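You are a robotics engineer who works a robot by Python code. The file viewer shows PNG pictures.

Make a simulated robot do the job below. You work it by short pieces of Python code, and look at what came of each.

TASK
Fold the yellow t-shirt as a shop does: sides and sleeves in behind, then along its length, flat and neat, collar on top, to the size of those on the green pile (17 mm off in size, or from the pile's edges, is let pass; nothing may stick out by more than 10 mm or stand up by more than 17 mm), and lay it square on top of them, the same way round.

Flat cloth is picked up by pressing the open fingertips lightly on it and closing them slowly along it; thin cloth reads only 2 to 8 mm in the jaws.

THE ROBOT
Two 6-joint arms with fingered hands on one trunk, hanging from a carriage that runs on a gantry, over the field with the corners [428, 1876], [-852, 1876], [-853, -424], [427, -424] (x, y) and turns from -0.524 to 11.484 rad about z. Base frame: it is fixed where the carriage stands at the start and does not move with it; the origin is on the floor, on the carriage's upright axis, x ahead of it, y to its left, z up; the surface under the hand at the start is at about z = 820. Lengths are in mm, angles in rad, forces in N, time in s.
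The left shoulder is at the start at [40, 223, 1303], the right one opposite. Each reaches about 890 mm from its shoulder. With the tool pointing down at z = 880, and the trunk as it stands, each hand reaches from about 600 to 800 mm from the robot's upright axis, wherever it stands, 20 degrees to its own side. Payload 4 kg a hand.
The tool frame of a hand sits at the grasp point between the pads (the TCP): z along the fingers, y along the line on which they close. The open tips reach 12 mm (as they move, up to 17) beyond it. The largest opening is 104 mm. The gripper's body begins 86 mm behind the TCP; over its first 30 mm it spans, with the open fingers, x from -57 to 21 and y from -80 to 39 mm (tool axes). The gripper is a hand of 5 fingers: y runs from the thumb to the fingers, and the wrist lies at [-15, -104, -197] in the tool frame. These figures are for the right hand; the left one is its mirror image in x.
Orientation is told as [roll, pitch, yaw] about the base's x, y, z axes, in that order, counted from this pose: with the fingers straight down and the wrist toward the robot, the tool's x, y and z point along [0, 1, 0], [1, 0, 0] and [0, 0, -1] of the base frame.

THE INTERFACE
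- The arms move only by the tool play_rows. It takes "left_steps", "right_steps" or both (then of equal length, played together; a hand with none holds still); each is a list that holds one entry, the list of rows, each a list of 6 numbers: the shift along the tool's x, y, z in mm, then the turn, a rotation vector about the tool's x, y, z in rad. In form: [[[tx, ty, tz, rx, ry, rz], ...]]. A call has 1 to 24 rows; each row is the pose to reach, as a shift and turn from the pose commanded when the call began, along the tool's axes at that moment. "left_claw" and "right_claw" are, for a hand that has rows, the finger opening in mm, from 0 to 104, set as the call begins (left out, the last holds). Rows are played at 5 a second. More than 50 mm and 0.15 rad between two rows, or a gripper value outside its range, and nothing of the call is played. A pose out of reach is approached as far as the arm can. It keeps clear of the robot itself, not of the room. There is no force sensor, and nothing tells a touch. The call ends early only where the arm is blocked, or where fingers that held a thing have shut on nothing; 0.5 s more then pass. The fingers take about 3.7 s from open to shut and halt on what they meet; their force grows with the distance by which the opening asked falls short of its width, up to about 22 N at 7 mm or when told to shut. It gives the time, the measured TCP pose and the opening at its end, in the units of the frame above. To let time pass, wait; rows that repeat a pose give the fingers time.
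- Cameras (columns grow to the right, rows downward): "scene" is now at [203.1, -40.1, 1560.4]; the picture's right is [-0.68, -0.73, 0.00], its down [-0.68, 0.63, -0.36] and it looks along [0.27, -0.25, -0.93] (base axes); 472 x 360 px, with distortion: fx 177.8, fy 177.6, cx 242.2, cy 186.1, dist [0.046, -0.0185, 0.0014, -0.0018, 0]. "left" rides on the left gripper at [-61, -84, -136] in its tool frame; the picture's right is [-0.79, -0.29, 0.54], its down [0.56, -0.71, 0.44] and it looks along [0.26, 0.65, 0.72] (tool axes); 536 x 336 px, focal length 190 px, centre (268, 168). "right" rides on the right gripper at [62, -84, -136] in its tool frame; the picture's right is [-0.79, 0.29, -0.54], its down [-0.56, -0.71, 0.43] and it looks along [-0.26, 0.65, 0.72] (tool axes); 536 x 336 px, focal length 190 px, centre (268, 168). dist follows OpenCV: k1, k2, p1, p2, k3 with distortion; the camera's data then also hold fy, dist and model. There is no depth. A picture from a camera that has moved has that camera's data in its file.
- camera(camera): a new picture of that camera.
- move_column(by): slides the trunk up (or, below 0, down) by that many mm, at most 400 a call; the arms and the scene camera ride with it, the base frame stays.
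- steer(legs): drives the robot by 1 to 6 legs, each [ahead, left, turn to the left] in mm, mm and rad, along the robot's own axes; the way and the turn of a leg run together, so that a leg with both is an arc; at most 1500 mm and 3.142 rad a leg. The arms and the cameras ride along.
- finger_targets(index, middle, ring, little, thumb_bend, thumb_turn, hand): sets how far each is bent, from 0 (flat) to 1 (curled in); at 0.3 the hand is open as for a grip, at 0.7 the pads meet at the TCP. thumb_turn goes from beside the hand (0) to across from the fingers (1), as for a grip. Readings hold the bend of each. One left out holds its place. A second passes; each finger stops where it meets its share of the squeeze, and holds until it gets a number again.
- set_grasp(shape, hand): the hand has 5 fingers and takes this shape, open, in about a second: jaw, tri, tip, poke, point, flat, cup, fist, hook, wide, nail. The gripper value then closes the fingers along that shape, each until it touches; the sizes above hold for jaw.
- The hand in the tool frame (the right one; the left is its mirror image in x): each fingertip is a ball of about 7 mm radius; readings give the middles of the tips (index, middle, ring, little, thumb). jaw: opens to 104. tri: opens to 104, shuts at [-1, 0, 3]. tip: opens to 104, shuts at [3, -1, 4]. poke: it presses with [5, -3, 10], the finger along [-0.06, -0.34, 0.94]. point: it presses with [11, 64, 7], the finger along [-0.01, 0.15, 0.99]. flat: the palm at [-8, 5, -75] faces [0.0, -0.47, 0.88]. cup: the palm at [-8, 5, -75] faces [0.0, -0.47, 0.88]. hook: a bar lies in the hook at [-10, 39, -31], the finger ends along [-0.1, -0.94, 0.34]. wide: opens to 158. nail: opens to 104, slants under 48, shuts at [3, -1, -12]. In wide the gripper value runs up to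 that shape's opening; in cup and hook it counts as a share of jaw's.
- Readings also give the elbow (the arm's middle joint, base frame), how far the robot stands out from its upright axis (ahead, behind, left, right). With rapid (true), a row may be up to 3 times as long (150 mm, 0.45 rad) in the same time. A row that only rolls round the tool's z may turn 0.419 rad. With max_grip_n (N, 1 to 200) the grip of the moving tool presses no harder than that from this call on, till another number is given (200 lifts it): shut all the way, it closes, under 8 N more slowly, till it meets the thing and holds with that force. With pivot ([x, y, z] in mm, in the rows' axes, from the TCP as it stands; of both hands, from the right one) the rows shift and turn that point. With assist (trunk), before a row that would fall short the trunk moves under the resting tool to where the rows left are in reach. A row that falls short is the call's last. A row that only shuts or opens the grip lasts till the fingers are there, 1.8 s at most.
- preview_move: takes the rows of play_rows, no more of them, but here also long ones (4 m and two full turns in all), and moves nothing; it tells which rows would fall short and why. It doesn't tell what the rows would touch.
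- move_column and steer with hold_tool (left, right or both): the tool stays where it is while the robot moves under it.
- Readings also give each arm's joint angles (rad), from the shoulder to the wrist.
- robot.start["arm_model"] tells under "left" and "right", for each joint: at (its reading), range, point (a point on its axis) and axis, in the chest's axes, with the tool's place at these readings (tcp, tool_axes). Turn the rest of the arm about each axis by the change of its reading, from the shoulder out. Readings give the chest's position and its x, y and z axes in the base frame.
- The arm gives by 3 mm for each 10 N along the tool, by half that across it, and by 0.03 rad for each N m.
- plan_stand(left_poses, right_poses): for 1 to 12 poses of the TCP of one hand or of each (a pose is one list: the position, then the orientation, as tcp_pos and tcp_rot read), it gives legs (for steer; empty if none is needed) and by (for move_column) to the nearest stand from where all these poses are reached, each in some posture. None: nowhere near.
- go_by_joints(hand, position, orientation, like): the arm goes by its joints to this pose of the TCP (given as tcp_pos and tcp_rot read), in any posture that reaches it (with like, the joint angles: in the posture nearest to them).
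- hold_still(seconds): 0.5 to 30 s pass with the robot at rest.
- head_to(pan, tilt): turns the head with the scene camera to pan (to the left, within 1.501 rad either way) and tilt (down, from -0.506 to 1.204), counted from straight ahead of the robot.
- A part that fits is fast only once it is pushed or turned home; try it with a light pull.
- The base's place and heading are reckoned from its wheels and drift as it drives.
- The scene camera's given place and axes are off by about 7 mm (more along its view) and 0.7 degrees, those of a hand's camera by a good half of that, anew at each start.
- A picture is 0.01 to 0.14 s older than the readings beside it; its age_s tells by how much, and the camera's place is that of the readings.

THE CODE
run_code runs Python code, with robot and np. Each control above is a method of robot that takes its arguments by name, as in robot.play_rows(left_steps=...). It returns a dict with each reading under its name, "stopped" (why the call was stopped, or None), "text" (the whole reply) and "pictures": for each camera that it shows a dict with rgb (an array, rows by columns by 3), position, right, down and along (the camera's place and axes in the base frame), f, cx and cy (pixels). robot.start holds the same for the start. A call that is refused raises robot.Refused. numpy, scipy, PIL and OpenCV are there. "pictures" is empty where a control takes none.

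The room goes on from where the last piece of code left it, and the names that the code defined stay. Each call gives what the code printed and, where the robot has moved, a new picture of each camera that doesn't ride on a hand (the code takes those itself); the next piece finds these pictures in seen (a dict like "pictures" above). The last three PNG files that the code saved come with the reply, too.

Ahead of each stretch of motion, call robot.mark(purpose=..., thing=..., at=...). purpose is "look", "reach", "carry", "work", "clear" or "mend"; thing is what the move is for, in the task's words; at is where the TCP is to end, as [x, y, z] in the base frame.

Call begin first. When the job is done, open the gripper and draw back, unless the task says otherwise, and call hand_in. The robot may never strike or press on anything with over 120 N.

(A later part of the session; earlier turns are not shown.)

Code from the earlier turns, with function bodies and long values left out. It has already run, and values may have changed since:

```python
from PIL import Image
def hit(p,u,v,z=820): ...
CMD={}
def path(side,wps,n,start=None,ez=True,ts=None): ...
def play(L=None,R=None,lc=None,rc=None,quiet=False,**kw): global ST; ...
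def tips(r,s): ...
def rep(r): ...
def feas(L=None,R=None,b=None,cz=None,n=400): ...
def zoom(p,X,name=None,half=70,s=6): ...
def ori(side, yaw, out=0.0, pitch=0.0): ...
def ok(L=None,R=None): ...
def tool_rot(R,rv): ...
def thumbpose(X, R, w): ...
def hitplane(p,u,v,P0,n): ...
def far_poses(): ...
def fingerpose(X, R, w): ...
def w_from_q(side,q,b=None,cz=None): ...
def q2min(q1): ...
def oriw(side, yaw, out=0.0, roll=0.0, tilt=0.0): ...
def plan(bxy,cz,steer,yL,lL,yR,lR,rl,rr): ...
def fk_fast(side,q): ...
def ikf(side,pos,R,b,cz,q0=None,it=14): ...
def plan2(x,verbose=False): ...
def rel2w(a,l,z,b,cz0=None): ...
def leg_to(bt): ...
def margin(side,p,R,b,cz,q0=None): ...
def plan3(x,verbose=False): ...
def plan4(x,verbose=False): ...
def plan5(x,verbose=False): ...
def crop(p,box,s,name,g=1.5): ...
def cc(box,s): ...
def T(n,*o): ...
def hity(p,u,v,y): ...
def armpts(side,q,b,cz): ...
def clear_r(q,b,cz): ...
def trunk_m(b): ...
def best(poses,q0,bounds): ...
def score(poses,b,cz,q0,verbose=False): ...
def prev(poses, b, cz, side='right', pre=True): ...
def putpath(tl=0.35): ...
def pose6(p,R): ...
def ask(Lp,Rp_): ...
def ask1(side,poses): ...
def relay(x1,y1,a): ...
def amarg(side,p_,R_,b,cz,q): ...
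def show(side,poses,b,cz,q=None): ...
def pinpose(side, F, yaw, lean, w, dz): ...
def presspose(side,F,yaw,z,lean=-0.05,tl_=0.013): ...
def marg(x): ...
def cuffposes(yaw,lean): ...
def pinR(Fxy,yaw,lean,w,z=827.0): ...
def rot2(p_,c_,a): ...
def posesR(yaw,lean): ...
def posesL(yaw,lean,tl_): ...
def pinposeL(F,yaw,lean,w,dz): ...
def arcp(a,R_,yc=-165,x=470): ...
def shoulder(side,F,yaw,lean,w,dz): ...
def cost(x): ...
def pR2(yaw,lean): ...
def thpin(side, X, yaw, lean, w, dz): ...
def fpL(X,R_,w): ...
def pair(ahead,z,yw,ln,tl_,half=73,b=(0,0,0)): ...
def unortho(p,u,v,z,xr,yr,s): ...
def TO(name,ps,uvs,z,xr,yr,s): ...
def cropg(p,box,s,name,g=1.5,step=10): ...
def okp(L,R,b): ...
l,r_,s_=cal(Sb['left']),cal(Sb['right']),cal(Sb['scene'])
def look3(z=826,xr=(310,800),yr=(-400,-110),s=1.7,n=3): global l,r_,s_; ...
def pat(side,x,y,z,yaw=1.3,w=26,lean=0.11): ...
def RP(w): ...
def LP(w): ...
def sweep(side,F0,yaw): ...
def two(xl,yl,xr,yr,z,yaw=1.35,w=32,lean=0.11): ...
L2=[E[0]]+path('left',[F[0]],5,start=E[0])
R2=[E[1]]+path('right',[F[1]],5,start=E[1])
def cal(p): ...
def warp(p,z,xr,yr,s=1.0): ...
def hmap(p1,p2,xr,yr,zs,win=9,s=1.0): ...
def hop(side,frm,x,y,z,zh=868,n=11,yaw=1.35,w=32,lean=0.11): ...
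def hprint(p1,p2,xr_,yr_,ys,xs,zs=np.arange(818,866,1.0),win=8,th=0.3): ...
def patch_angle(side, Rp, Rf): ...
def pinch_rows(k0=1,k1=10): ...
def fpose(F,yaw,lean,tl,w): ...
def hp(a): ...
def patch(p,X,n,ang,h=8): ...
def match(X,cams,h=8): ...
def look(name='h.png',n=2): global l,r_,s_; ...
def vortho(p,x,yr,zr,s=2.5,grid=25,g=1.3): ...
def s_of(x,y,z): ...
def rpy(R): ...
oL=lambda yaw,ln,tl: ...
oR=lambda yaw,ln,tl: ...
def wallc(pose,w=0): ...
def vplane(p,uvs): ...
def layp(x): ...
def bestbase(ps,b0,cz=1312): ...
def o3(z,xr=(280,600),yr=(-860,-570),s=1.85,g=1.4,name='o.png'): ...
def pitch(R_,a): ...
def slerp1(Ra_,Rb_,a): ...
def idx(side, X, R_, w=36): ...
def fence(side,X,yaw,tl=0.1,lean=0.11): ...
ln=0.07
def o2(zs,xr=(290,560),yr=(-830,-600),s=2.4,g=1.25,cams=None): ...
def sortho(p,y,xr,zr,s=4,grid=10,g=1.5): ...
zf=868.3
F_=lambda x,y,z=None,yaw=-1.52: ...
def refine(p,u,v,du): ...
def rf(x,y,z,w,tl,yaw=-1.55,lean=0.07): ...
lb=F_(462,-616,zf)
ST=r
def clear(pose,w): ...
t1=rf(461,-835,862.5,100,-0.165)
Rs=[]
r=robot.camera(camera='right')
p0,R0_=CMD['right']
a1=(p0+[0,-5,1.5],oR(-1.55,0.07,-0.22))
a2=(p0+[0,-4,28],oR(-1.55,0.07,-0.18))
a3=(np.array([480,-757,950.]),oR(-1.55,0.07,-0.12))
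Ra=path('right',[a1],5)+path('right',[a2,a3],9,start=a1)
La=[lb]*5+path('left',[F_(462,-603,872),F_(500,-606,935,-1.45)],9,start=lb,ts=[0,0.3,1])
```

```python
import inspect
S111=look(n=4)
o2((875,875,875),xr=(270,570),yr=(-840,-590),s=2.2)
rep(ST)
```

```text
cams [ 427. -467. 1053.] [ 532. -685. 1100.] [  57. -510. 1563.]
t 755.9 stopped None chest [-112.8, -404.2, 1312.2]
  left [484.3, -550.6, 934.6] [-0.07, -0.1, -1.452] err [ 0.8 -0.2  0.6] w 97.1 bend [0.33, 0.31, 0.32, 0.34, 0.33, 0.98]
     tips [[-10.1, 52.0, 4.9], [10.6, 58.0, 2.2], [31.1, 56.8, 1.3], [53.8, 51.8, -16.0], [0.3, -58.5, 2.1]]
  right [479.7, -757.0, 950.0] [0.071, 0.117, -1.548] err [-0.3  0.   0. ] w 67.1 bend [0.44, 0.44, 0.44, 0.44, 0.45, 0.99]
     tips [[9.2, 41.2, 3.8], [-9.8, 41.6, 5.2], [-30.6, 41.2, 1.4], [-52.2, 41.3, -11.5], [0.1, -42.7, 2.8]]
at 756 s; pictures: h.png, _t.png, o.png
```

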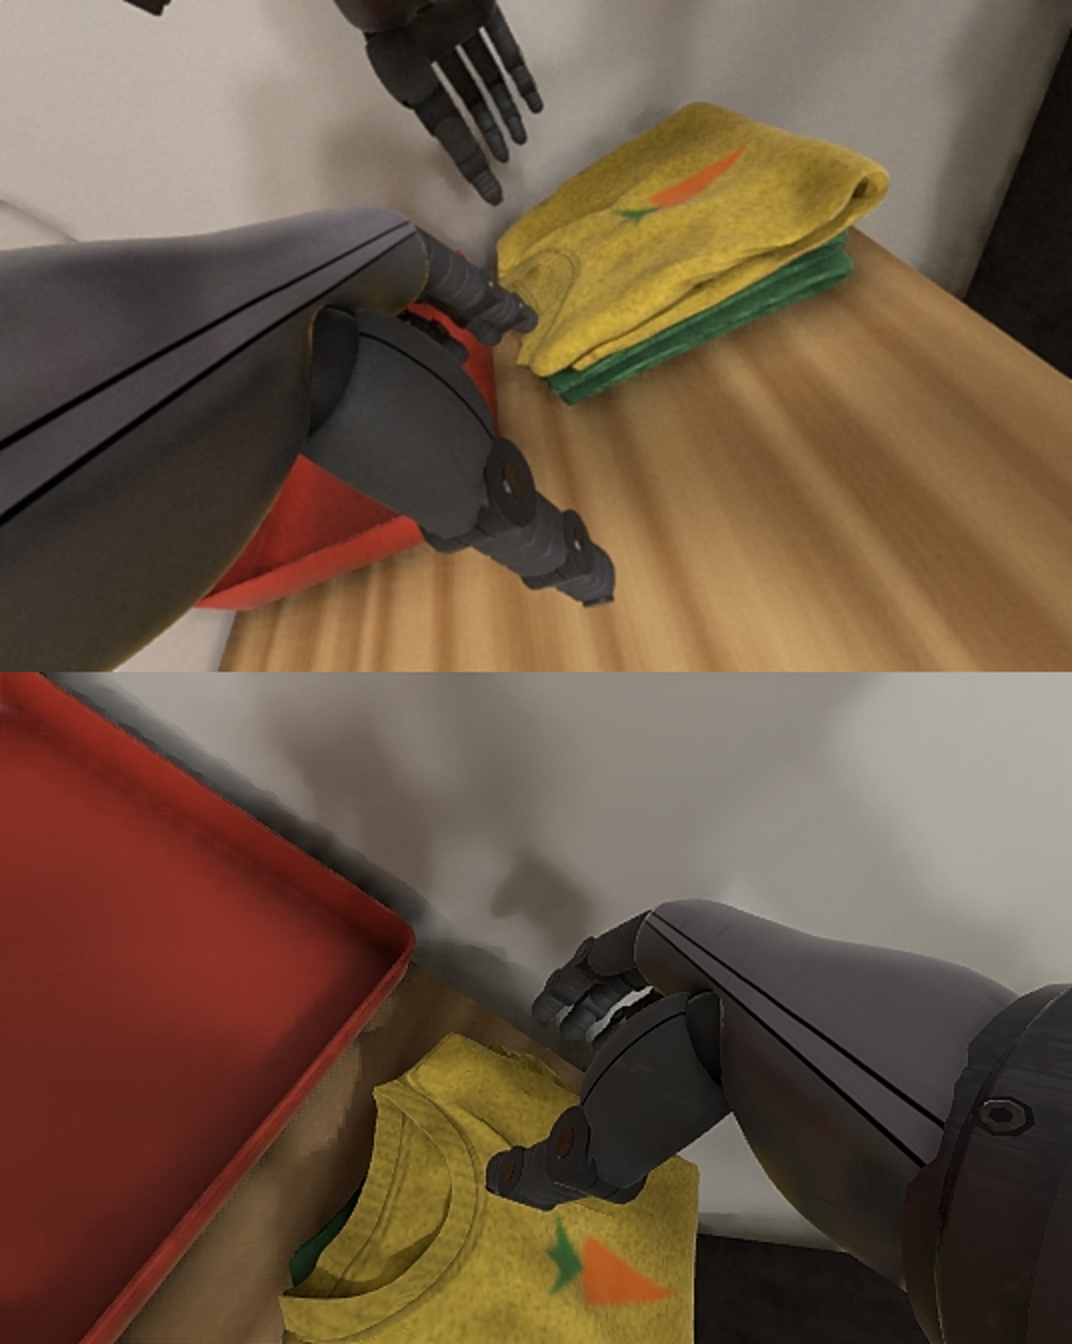

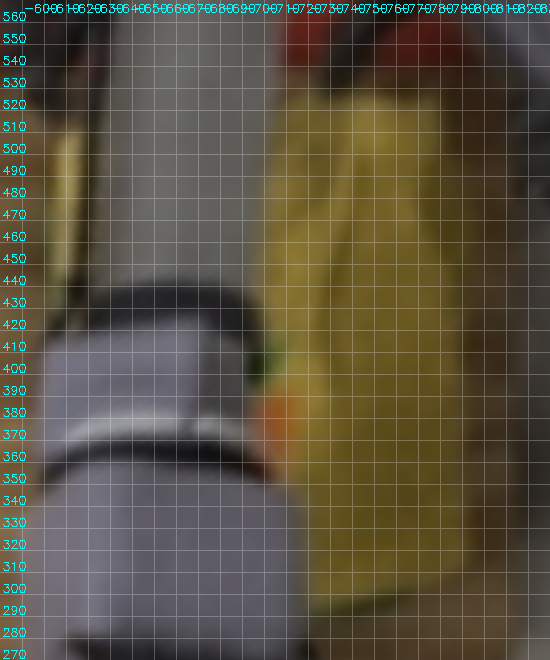

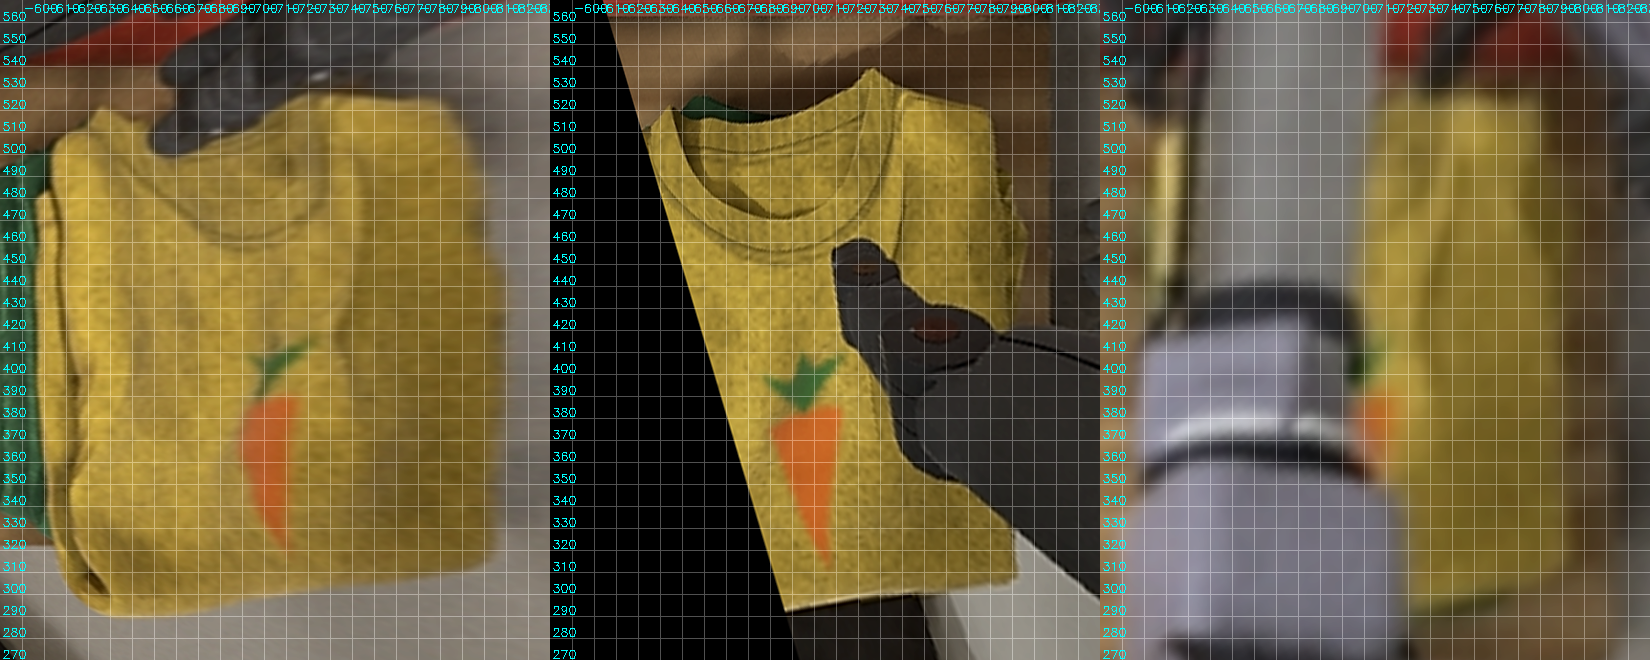

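```python
im=np.clip(S111['left']['rgb'][30:220,230:460]*1.3,0,255).astype(np.uint8)
Image.fromarray(im).resize((230*6,190*6),Image.BICUBIC).save('a.png')
im=np.clip(S111['right']['rgb'][160:336,120:370]*1.5,0,255).astype(np.uint8)
Image.fromarray(im).resize((250*6,176*6),Image.BICUBIC).save('b.png')
Image.fromarray(np.vstack([sortho(l,y,(270,560),(810,910),s=4) for y in (-612,-622)])).save('c.png')
```

```text
at 756 s; pictures: a.png, b.png, c.png
```

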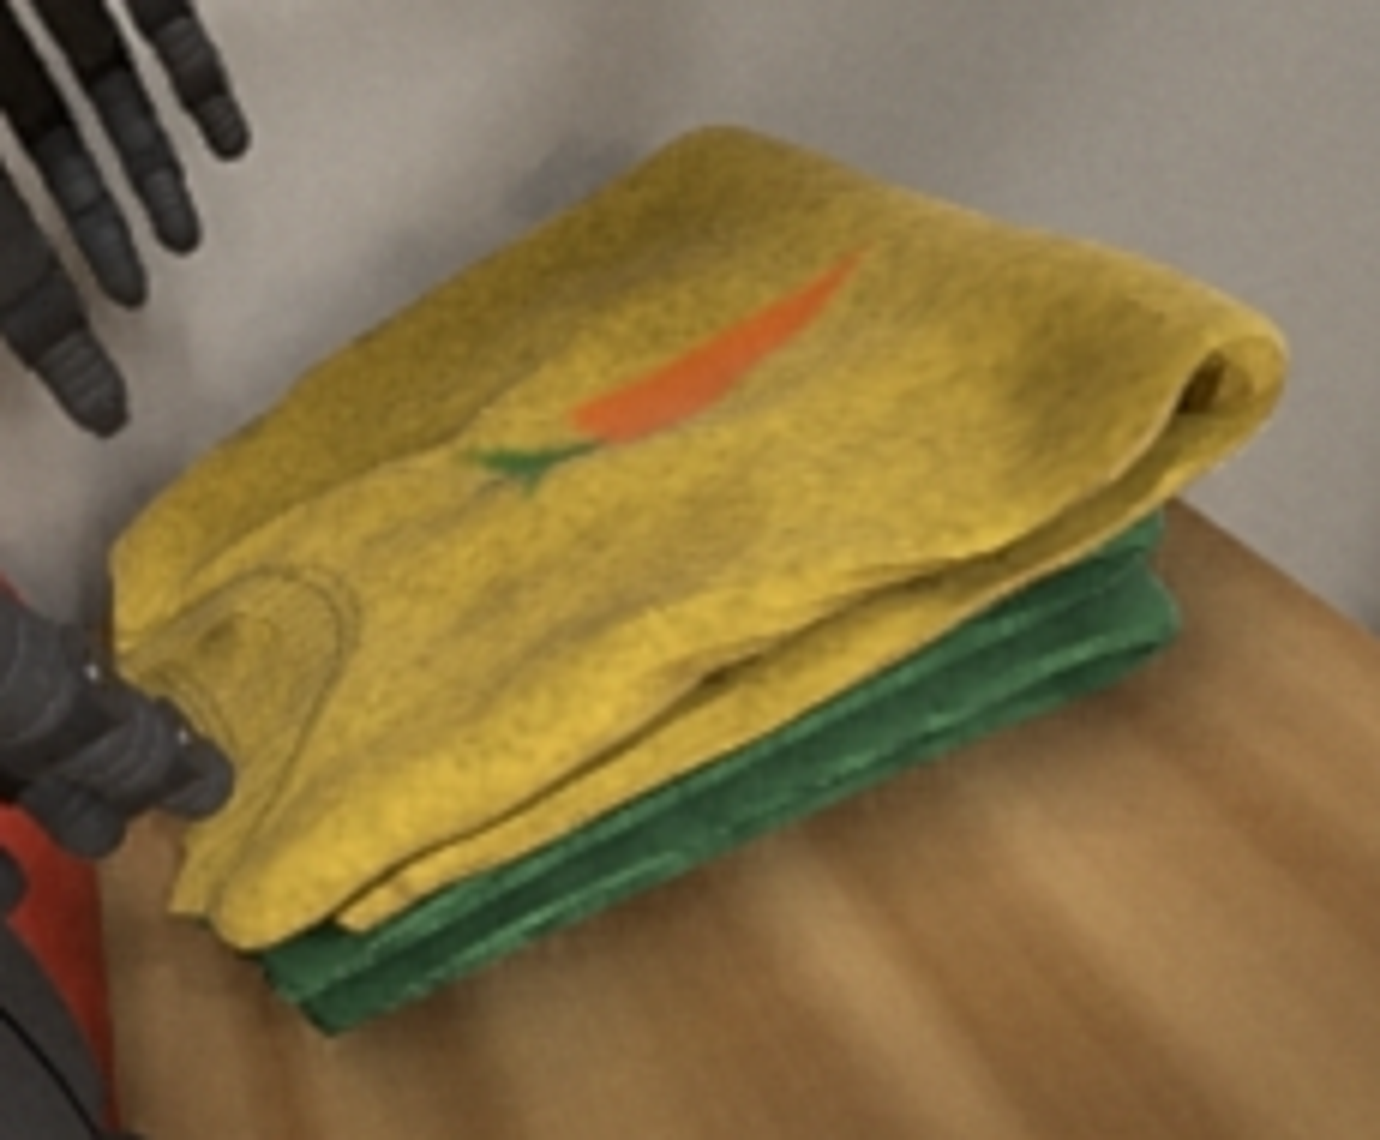

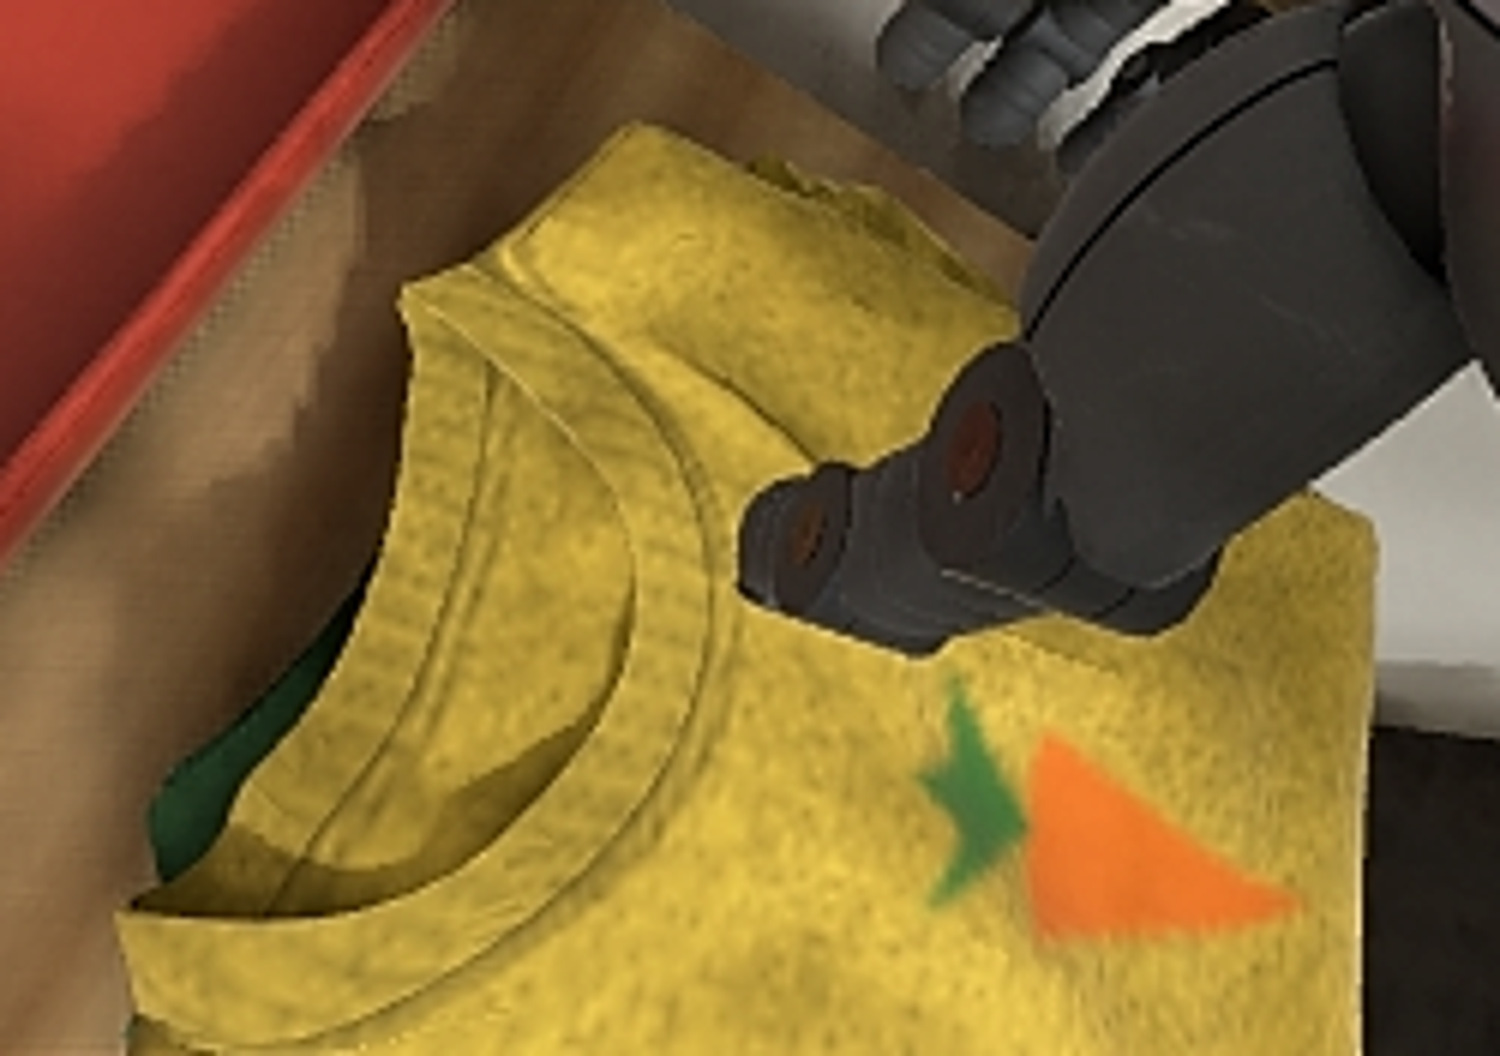

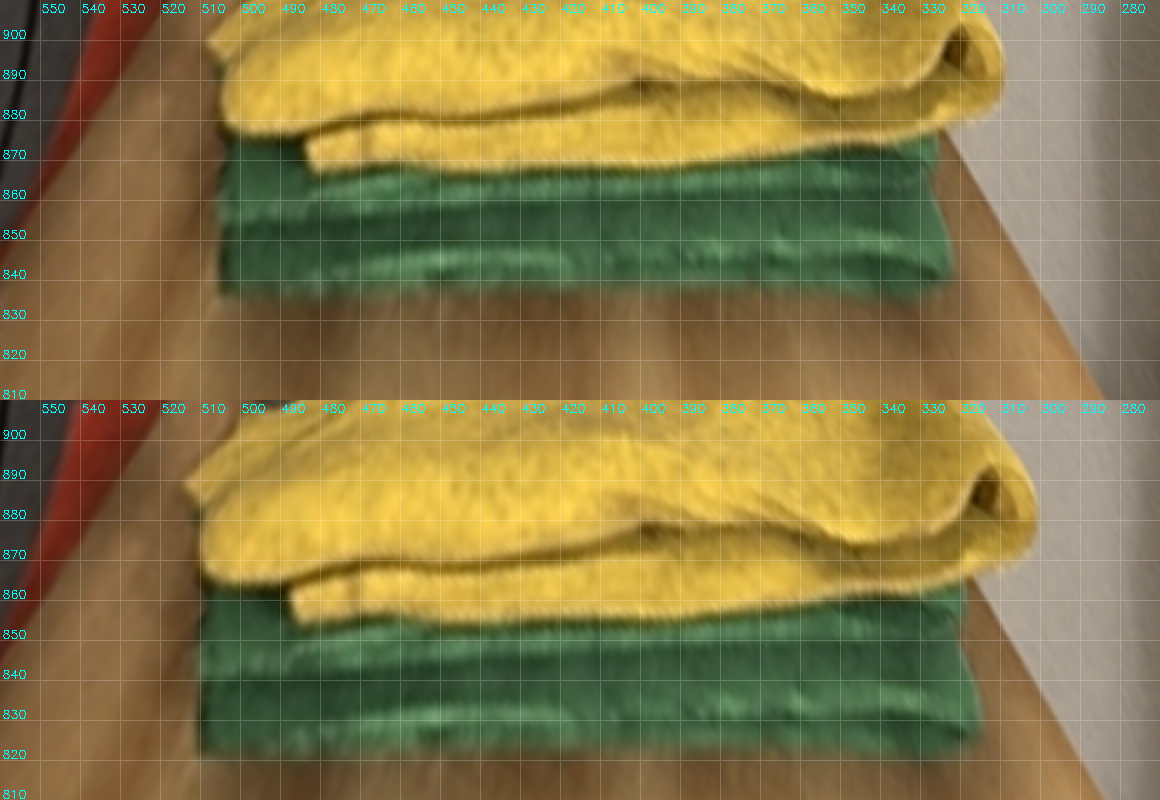

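```python
a3=np.radians(3)
def uvg(X): 
    dx,dy=X[0]-424,X[1]+716
    return np.round([dx*np.cos(a3)+dy*np.sin(a3),-dx*np.sin(a3)+dy*np.cos(a3)],1)
B=lambda u,v:(120+u/6-0.5,160+v/6-0.5)
A=lambda u,v:(230+u/6-0.5,30+v/6-0.5)
for n,(u,v),zs in [('hem a',(770,158),(862,870)),('hem b',(880,187),(862,870)),('hem c',(1000,295),(862,870)),('sh R',(640,122),(868,876)),('top a',(800,197),(872,880)),('top b',(900,245),(872,880)),('top c',(1010,310),(872,880)),('tipR',(402,290),(868,876)),('tipL',(118,912),(868,876)),('neck',(500,250),(868,876)),('foldR',(1375,525),(870,878)),('foldM',(1362,1040),(870,878)),('green tip',(155,815),(855,859))]:
    print(n,[(np.round(hit(r_,*B(u,v),z)[:2]).tolist(),uvg(hit(r_,*B(u,v),z)).tolist()) for z in zs])
T('shR',(r_,*B(640,122)),(l,*A(113,555)))
T('tipL',(r_,*B(118,912)),(l,*A(172,910)))
T('tipR',(r_,*B(402,290)),(l,*A(116,655)))
T('foldR',(r_,*B(1375,525)),(l,*A(725,128)))
T('carrot tip',(r_,*B(1303,902)),(l,*A(878,243)))
hprint(l,r_,(290,540),(-810,-620),range(-650,-810,-15),range(520,295,-15),zs=np.arange(860,900,1.0))
```

```text
hem a [([488.0, -805.0], [59.0, -92.2]), ([489.0, -801.0], [60.7, -88.3])]
hem b [([460.0, -814.0], [31.1, -100.0]), ([463.0, -810.0], [33.7, -95.8])]
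hem c [([421.0, -807.0], [-8.1, -90.5]), ([424.0, -803.0], [-4.2, -86.6])]
sh R [([518.0, -793.0], [90.0, -81.4]), ([519.0, -789.0], [90.7, -77.7])]
top a [([479.0, -796.0], [51.1, -82.5]), ([481.0, -792.0], [53.2, -78.7])]
top b [([453.0, -799.0], [24.8, -84.3]), ([456.0, -795.0], [27.8, -80.4])]
top c [([422.0, -800.0], [-6.8, -83.5]), ([425.0, -796.0], [-2.8, -79.7])]
tipR [([539.0, -738.0], [114.0, -27.6]), ([539.0, -736.0], [113.9, -25.8])]
tipL [([522.0, -643.0], [101.6, 67.7]), ([522.0, -645.0], [101.9, 66.2])]
neck [([528.0, -753.0], [102.1, -42.7]), ([528.0, -751.0], [102.4, -40.3])]
foldR [([302.0, -804.0], [-126.7, -81.9]), ([310.0, -800.0], [-118.5, -78.2])]
foldM [([287.0, -699.0], [-135.6, 23.7]), ([296.0, -699.0], [-127.1, 23.8])]
green tip [([525.0, -653.0], [103.8, 57.8]), ([525.0, -653.0], [103.9, 57.3])]
shR [ 521.  -787.6  875.6] [[-2.2, -0.2], [0.8, -1.2]]
tipL [ 523.3 -642.5  868.2] [[-2.1, 0.4], [0.7, -0.7]]
tipR [ 534.  -739.   871.6] [[5.3, 0.6], [-2.2, 2.3]]
foldR [ 313.8 -798.5  879.7] [[-1.2, -0.1], [0.4, -1.2]]
carrot tip [ 316.7 -716.2  878.1] [[-0.4, -0.0], [0.2, -0.4]]
x\y   -650  -665  -680  -695  -710  -725  -740  -755  -770  -785  -800
 520   893     .     .     .     .     .     .   872   875   879   896
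 505     .     .     .     .     .     .     .   871   879   881   883
 490     .     .     .     .     .     .   873   877     .     .     .
 475     .   872   887     .     .     .     .   880     .     .     .
 460   882     .   885     .   899     .     .   881     .     .   882
 445   873     .     .     .   896   896     .     .     .     .   887
 430   875   875     .     .     .   864     .     .     .   874     .
 415   875   875     .     .     .     .     .     .     .     .   869
 400     .   888     .     .   876     .     .     .     .     .     .
 385     .     .     .     .   876   875   878   878     .     .     .
 370     .     .     .     .     .     .     .   894     .     .     .
 355     .     .   887     .     .     .     .     .     .     .     .
 340     .     .   864     .     .     .     .     .   864     .   886
 325     .     .     .     .     .     .     .     .     .     .   885
 310     .     .     .     .   892   888     .     .     .     .     .
at 756 s; pictures: none, as the robot has not moved
```

```python
print(zf,ln)
tl_=-0.17
Ra=rf(457,-829,900,100,tl_); Rb=rf(457,-829,859,100,tl_)
La=F_(446,-598,900); Lb=F_(446,-600,867.8)
for n,P in (('Ra',Ra),('Rb',Rb)): print(n,np.round(P[0]),wallc(P,100))
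tr=np.array([[10.5,56.5,3],[-10,57.5,4],[-31,57,0.5],[-54,53,-17],[0,-58.5,2]])
print(np.round(Rb[0]+tr@Rb[1].T,1))
tlft=tr*[-1,1,1]
print(np.round(Lb[0]+tlft@Lb[1].T,1))
L1=path('left',[La,Lb],10); R1=path('right',[Ra,Rb],10)
print(feas(L1,R1))
```

```text
868.3 0.07
Ra [ 466. -773.  914.] 11
Rb [ 466. -773.  873.] 11
[[ 477.4 -828.5  861.5]
 [ 457.  -829.5  858.9]
 [ 435.8 -829.8  861. ]
 [ 411.6 -829.   877.3]
 [ 464.5 -715.4  881.2]]
[[ 425.6 -600.3  870.2]
 [ 446.  -600.5  867.8]
 [ 467.2 -598.7  869.8]
 [ 491.  -591.9  885.2]
 [ 430.3 -485.5  859. ]]
every row is in reach
at 756 s; pictures: scene
```

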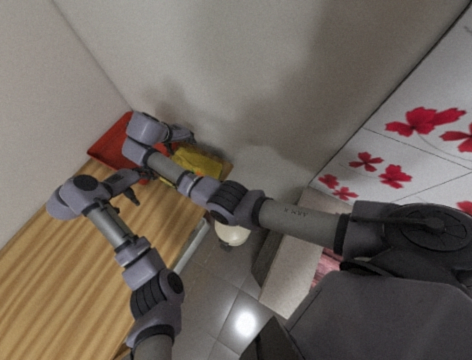

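```python
tl_=-0.21
Ra=rf(457,-827,905,100,tl_); Rb=rf(457,-827,861,100,tl_)
print(wallc(Rb,100)); print(np.round(Rb[0]+tr@Rb[1].T,1))
L1=path('left',[La,Lb],11); R1=path('right',[Ra,Rb],11,ts=[0,0.6,1])
ok(L1,R1)
robot.mark(purpose='reach',thing="yellow t-shirt's side edges",at=[float(v) for v in np.round(Rb[0])])
play(L1,R1,rc=100)
S112=look(n=3)
print(np.round(tips(ST,'left'),1)); print(np.round(tips(ST,'right'),1))
```

```text
12
[[ 477.4 -826.6  863.5]
 [ 457.  -827.5  860.9]
 [ 435.8 -827.9  863. ]
 [ 411.6 -827.8  879.3]
 [ 464.5 -714.4  887.7]]
t 758.5 stopped None chest [-112.8, -404.2, 1312.2]
  left [433.7, -542.9, 866.7] [-0.07, -0.094, -1.515] err [ 0.3  0.5 -0.1] w 97.1 bend [0.33, 0.31, 0.32, 0.34, 0.33, 0.98]
     tips [[-10.1, 52.0, 4.9], [10.6, 58.0, 2.2], [31.1, 56.8, 1.3], [53.8, 51.8, -16.0], [0.3, -58.5, 2.1]]
  right [465.2, -771.7, 877.7] [0.066, 0.206, -1.548] err [-0.4  0.3  0.2] w 101.0 bend [0.31, 0.32, 0.32, 0.33, 0.31, 0.98]
     tips [[11.0, 57.0, 4.1], [-9.9, 57.4, 3.7], [-31.5, 57.0, 0.8], [-54.0, 51.5, -17.6], [-0.1, -57.6, 1.6]]
[[ 426.2 -595.6  867.4]
 [ 447.3 -600.2  869.2]
 [ 467.8 -598.   868.6]
 [ 491.2 -590.2  883.7]
 [ 430.6 -484.9  859.1]]
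[[ 477.7 -826.5  862.7]
 [ 456.8 -827.2  861.7]
 [ 435.1 -827.6  863.2]
 [ 411.4 -826.2  880.9]
 [ 463.9 -715.   887.9]]
at 758 s; pictures: scene, h.png
```

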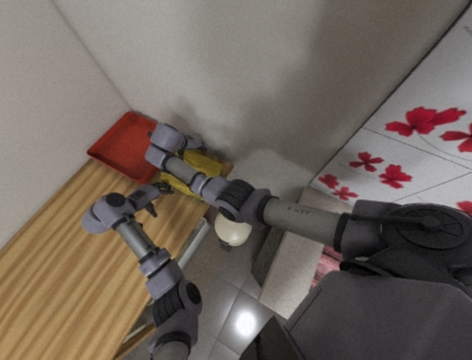

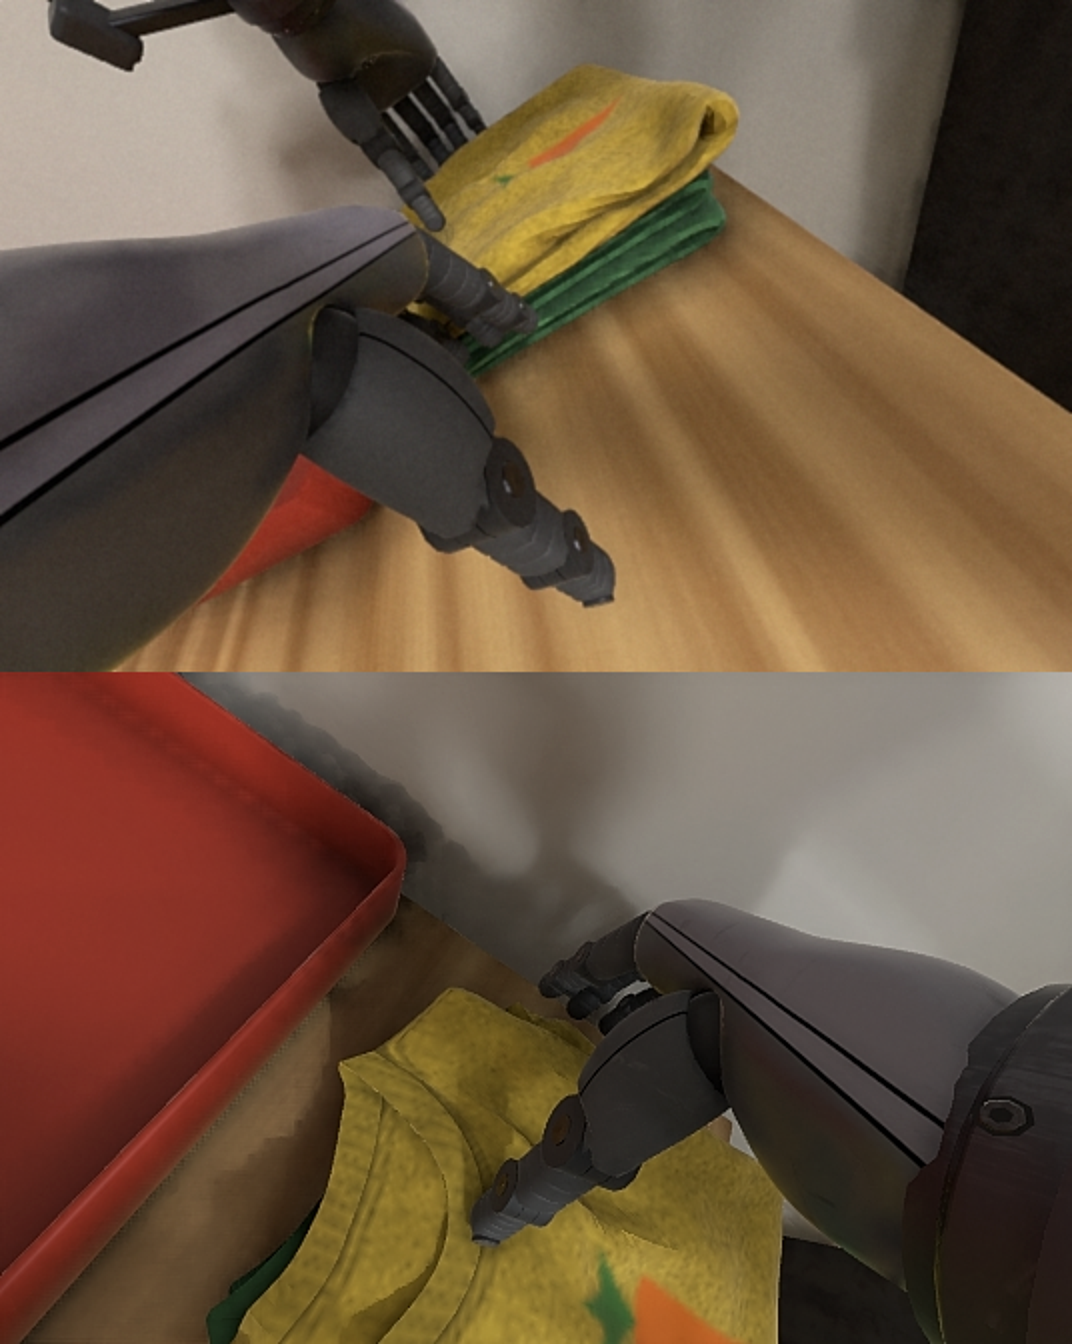

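```python
r0=cal(S111['right']); l0=cal(S111['left'])
cropg(r_,(210,145,320,205),10,'a.png',g=2.2)
cropg(r0,(210,160,320,220),10,'b.png',g=2.0)
Image.fromarray(np.vstack([np.array(Image.open('a.png')),np.array(Image.open('b.png'))])).save('a.png')
cropg(l,(230,20,380,190),6,'b.png',g=1.3)
```

```text
at 758 s; pictures: a.png, b.png
```

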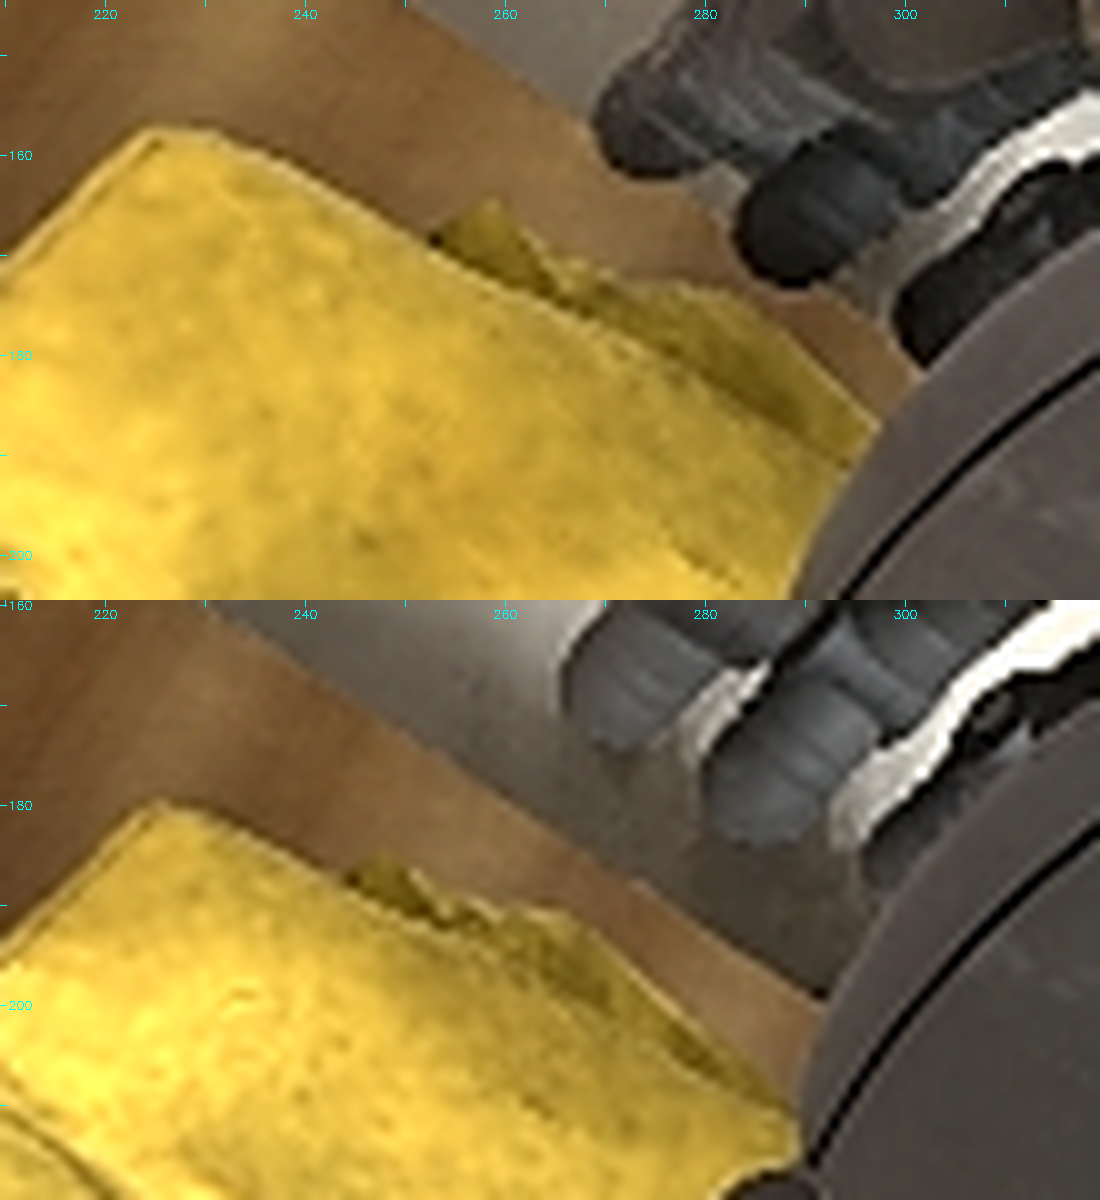

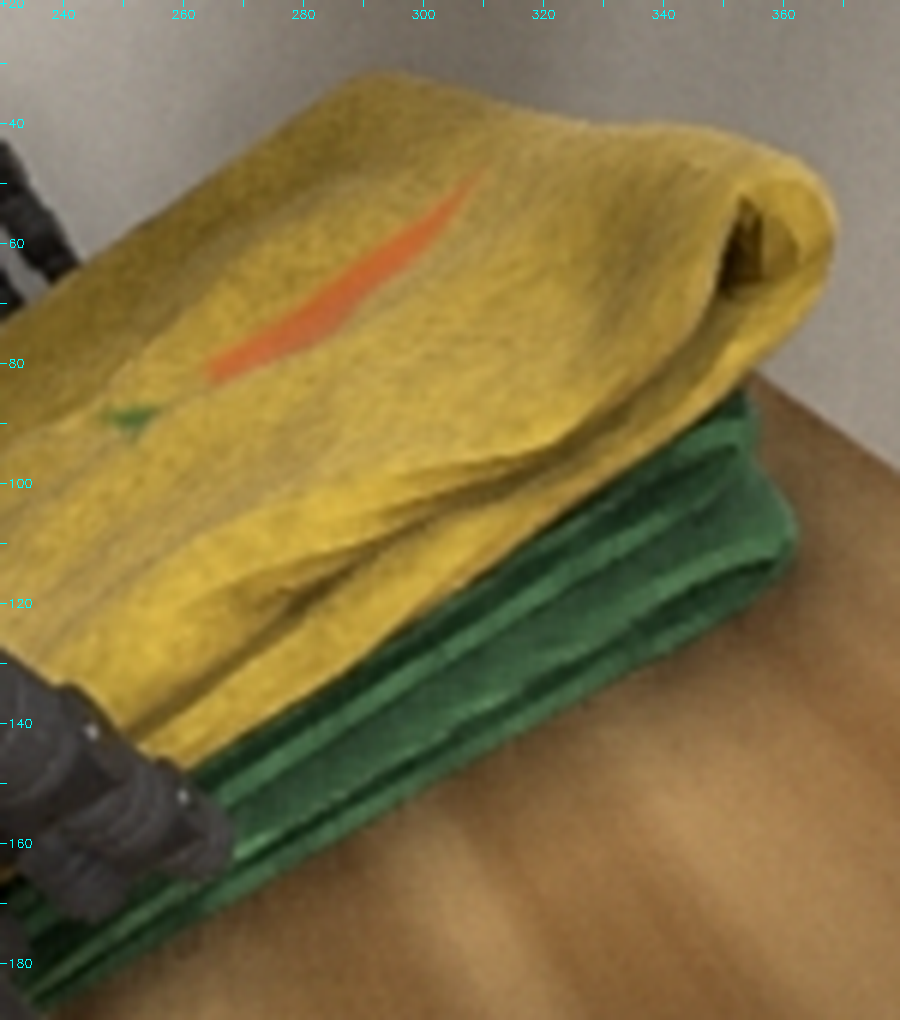

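```python
T('hem a',(r_,258.7,164.6),(r0,247.8,185.0))
T('hem b',(r_,281.5,173.5),(r0,265.5,190.8))
T('shR',(r_,224.5,157.3),(r0,225,179.6))
T('loop centre',(l,354,60),(l0,*A(1205,385)))
T('loop top',(l,359,48.5),(l0,*A(1245,338)))
T('loop out',(l,368.5,57),(l0,*A(1288,360)))
T('loop bottom',(l,355,81),(l0,*A(1180,495)))
T('tipR',(r_,170,194.5),(r0,*B(402,290)))
```

```text
hem a [ 494.4 -788.4  897. ] [[-0.4, -0.2], [0.3, 0.1]]
hem b [ 464.9 -807.1  874.1] [[0.1, 0.2], [-0.1, -0.2]]
shR [ 520.3 -785.9  879.4] [[0.5, -0.6], [-0.4, 0.4]]
loop centre [ 310.9 -625.2  884.1] [[0.1, -0.1], [-0.0, 0.0]]
loop top [ 305.9 -623.9  891.2] [[-0.3, 0.5], [0.5, -0.4]]
loop out [ 296.6 -627.8  877.1] [[0.6, -0.8], [-0.7, 0.6]]
loop bottom [ 316.4 -620.8  867.1] [[-0.3, 0.5], [0.5, -0.4]]
tipR [ 539.5 -739.1  861.5] [[0.0, 0.0], [-0.0, -0.0]]
at 758 s; pictures: none, as the robot has not moved
```

```python
Lc=F_(446,-623.5,867.8)
Rc1=rf(457,-816,862,100,tl_); Rc2=rf(457,-810.5,866,100,tl_); Rc3=rf(457,-803,867.5,100,tl_)
L1=path('left',[Lc],12); R1=path('right',[Rc1,Rc2,Rc3],12)
ok(L1,R1)
robot.mark(purpose='work',thing="yellow t-shirt's side edges",at=[float(v) for v in np.round(Rc3[0])])
play(L1,R1)
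S113=look(n=3)
print(np.round(tips(ST,'left'),1)); print(np.round(tips(ST,'right'),1))
o2((875,875,875),xr=(270,570),yr=(-840,-590),s=2.2)
```

```text
t 761.3 stopped None chest [-112.8, -404.1, 1312.2]
  left [433.8, -565.8, 867.3] [-0.068, -0.096, -1.515] err [0.4 1.1 0.5] w 96.7 bend [0.33, 0.32, 0.32, 0.34, 0.33, 0.98]
     tips [[-10.1, 52.0, 4.9], [10.7, 55.7, 4.2], [31.1, 56.8, 1.3], [53.8, 51.8, -16.0], [0.3, -58.5, 2.1]]
  right [465.4, -748.1, 883.8] [0.066, 0.206, -1.546] err [-0.2 -0.1 -0.2] w 101.4 bend [0.31, 0.31, 0.32, 0.33, 0.31, 0.98]
     tips [[11.0, 57.0, 4.1], [-10.2, 57.9, 3.4], [-31.5, 57.0, 0.8], [-54.0, 51.5, -17.6], [-0.1, -57.6, 1.6]]
[[ 426.3 -618.5  868.1]
 [ 447.3 -621.   867.7]
 [ 467.9 -620.9  869.3]
 [ 491.3 -613.   884.5]
 [ 430.7 -507.9  859.6]]
[[ 478.  -802.9  868.8]
 [ 456.8 -804.2  868. ]
 [ 435.4 -804.1  869.3]
 [ 411.7 -802.7  887. ]
 [ 464.  -691.4  894. ]]
cams [ 381. -479.  987.] [ 519. -689. 1039.] [  57. -510. 1563.]
at 762 s; pictures: scene, h.png, _t.png, o.png
```

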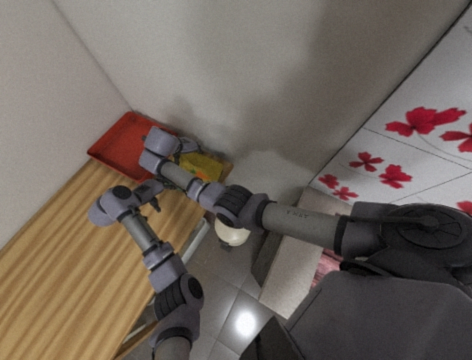

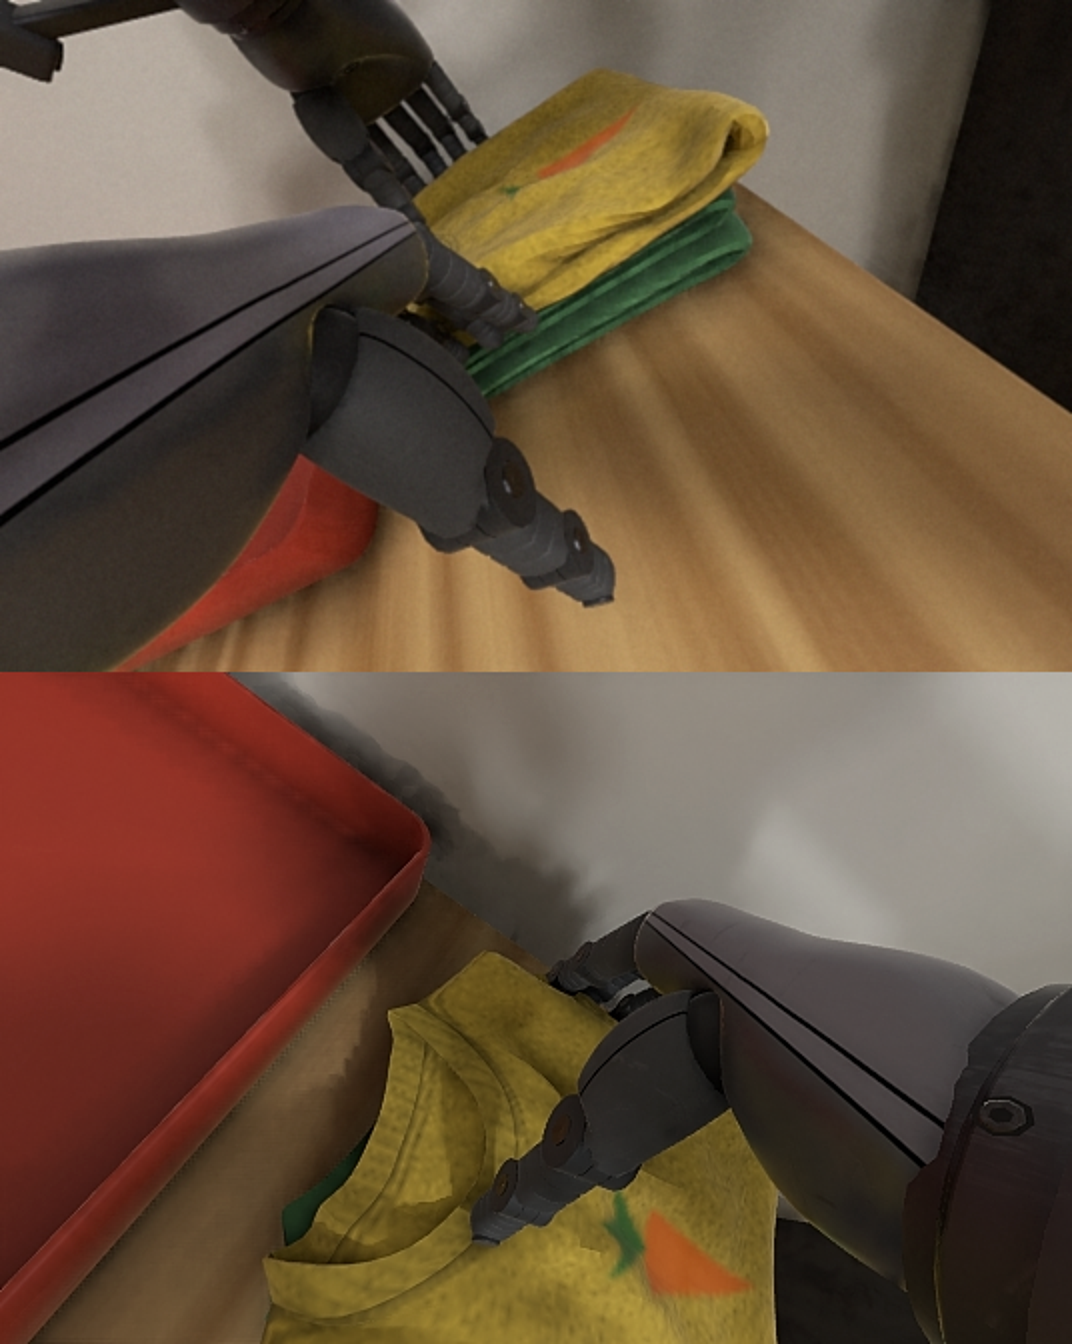

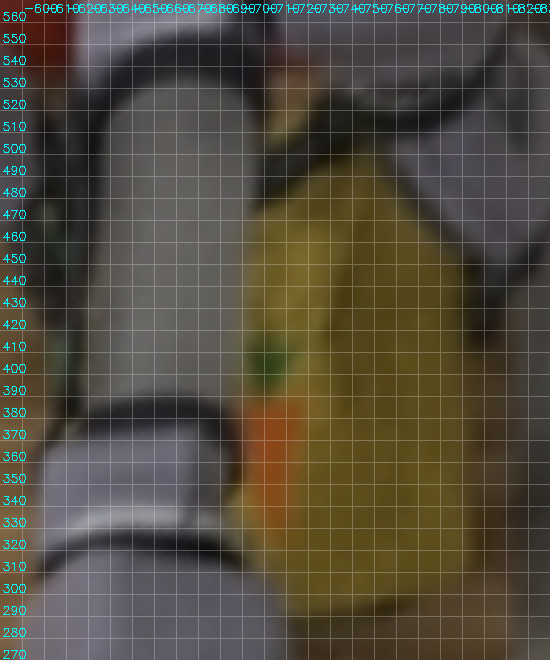

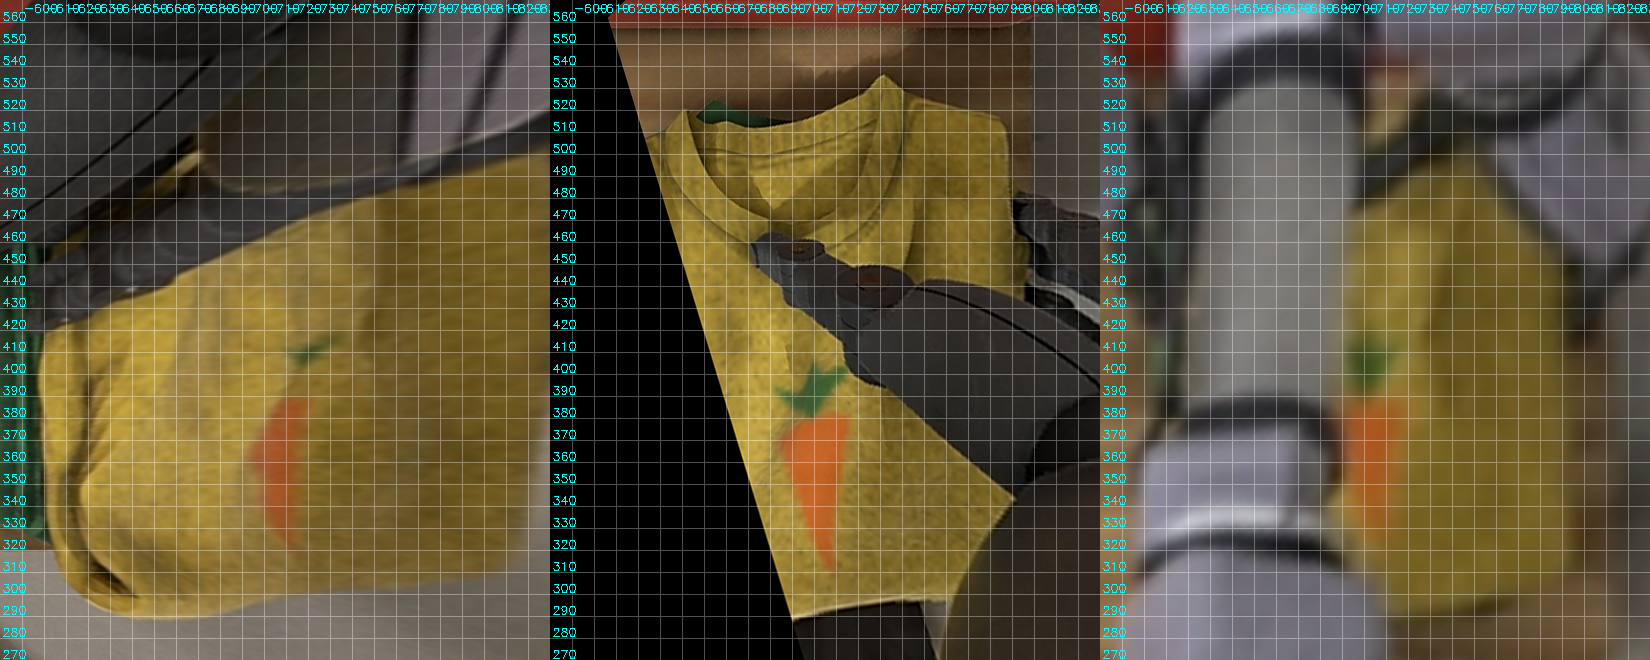

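```python
Ld=F_(446,-628,867.8)
L1=path('left',[Ld],3); R1=path('right',[rf(457,-803.5,867.5,100,tl_)],3)
ok(L1,R1); play(L1,R1,quiet=True)
robot.mark(purpose='clear',thing="yellow t-shirt",at=[468.0,-762.0,960.0])
L2=path('left',[F_(446,-606,869),F_(450,-596,890),F_(452,-592,950)],12,ts=[0,0.45,0.65,1])
R2=path('right',[rf(457,-821,868,100,tl_),rf(457,-826,888,100,tl_),rf(459,-818,950,100,-0.12)],12,ts=[0,0.45,0.65,1])
ok(L2,R2); play(L2,R2)
S114=look(n=3)
o2((875,875,875),xr=(270,570),yr=(-840,-590),s=2.2)
```

```text
Traceback (most recent call last):
  File "code390", line 3, in <module>
    ok(L1,R1); play(L1,R1,quiet=True)
    ~~^^^^^^^
  File "code20", line 8, in ok
    if 'every row is in reach' not in t: raise Exception(t)
                                         ^^^^^^^^^^^^^^^^^^
Exception: left hand would fall short: row 2, 3 (row 2: the arm would meet the robot's body; short by 3.0 mm and 0.0 rad; another posture of the arm reaches the last pose; with assist the robot looks for a place from which the rows are in reach)
at 763 s; pictures: scene
```

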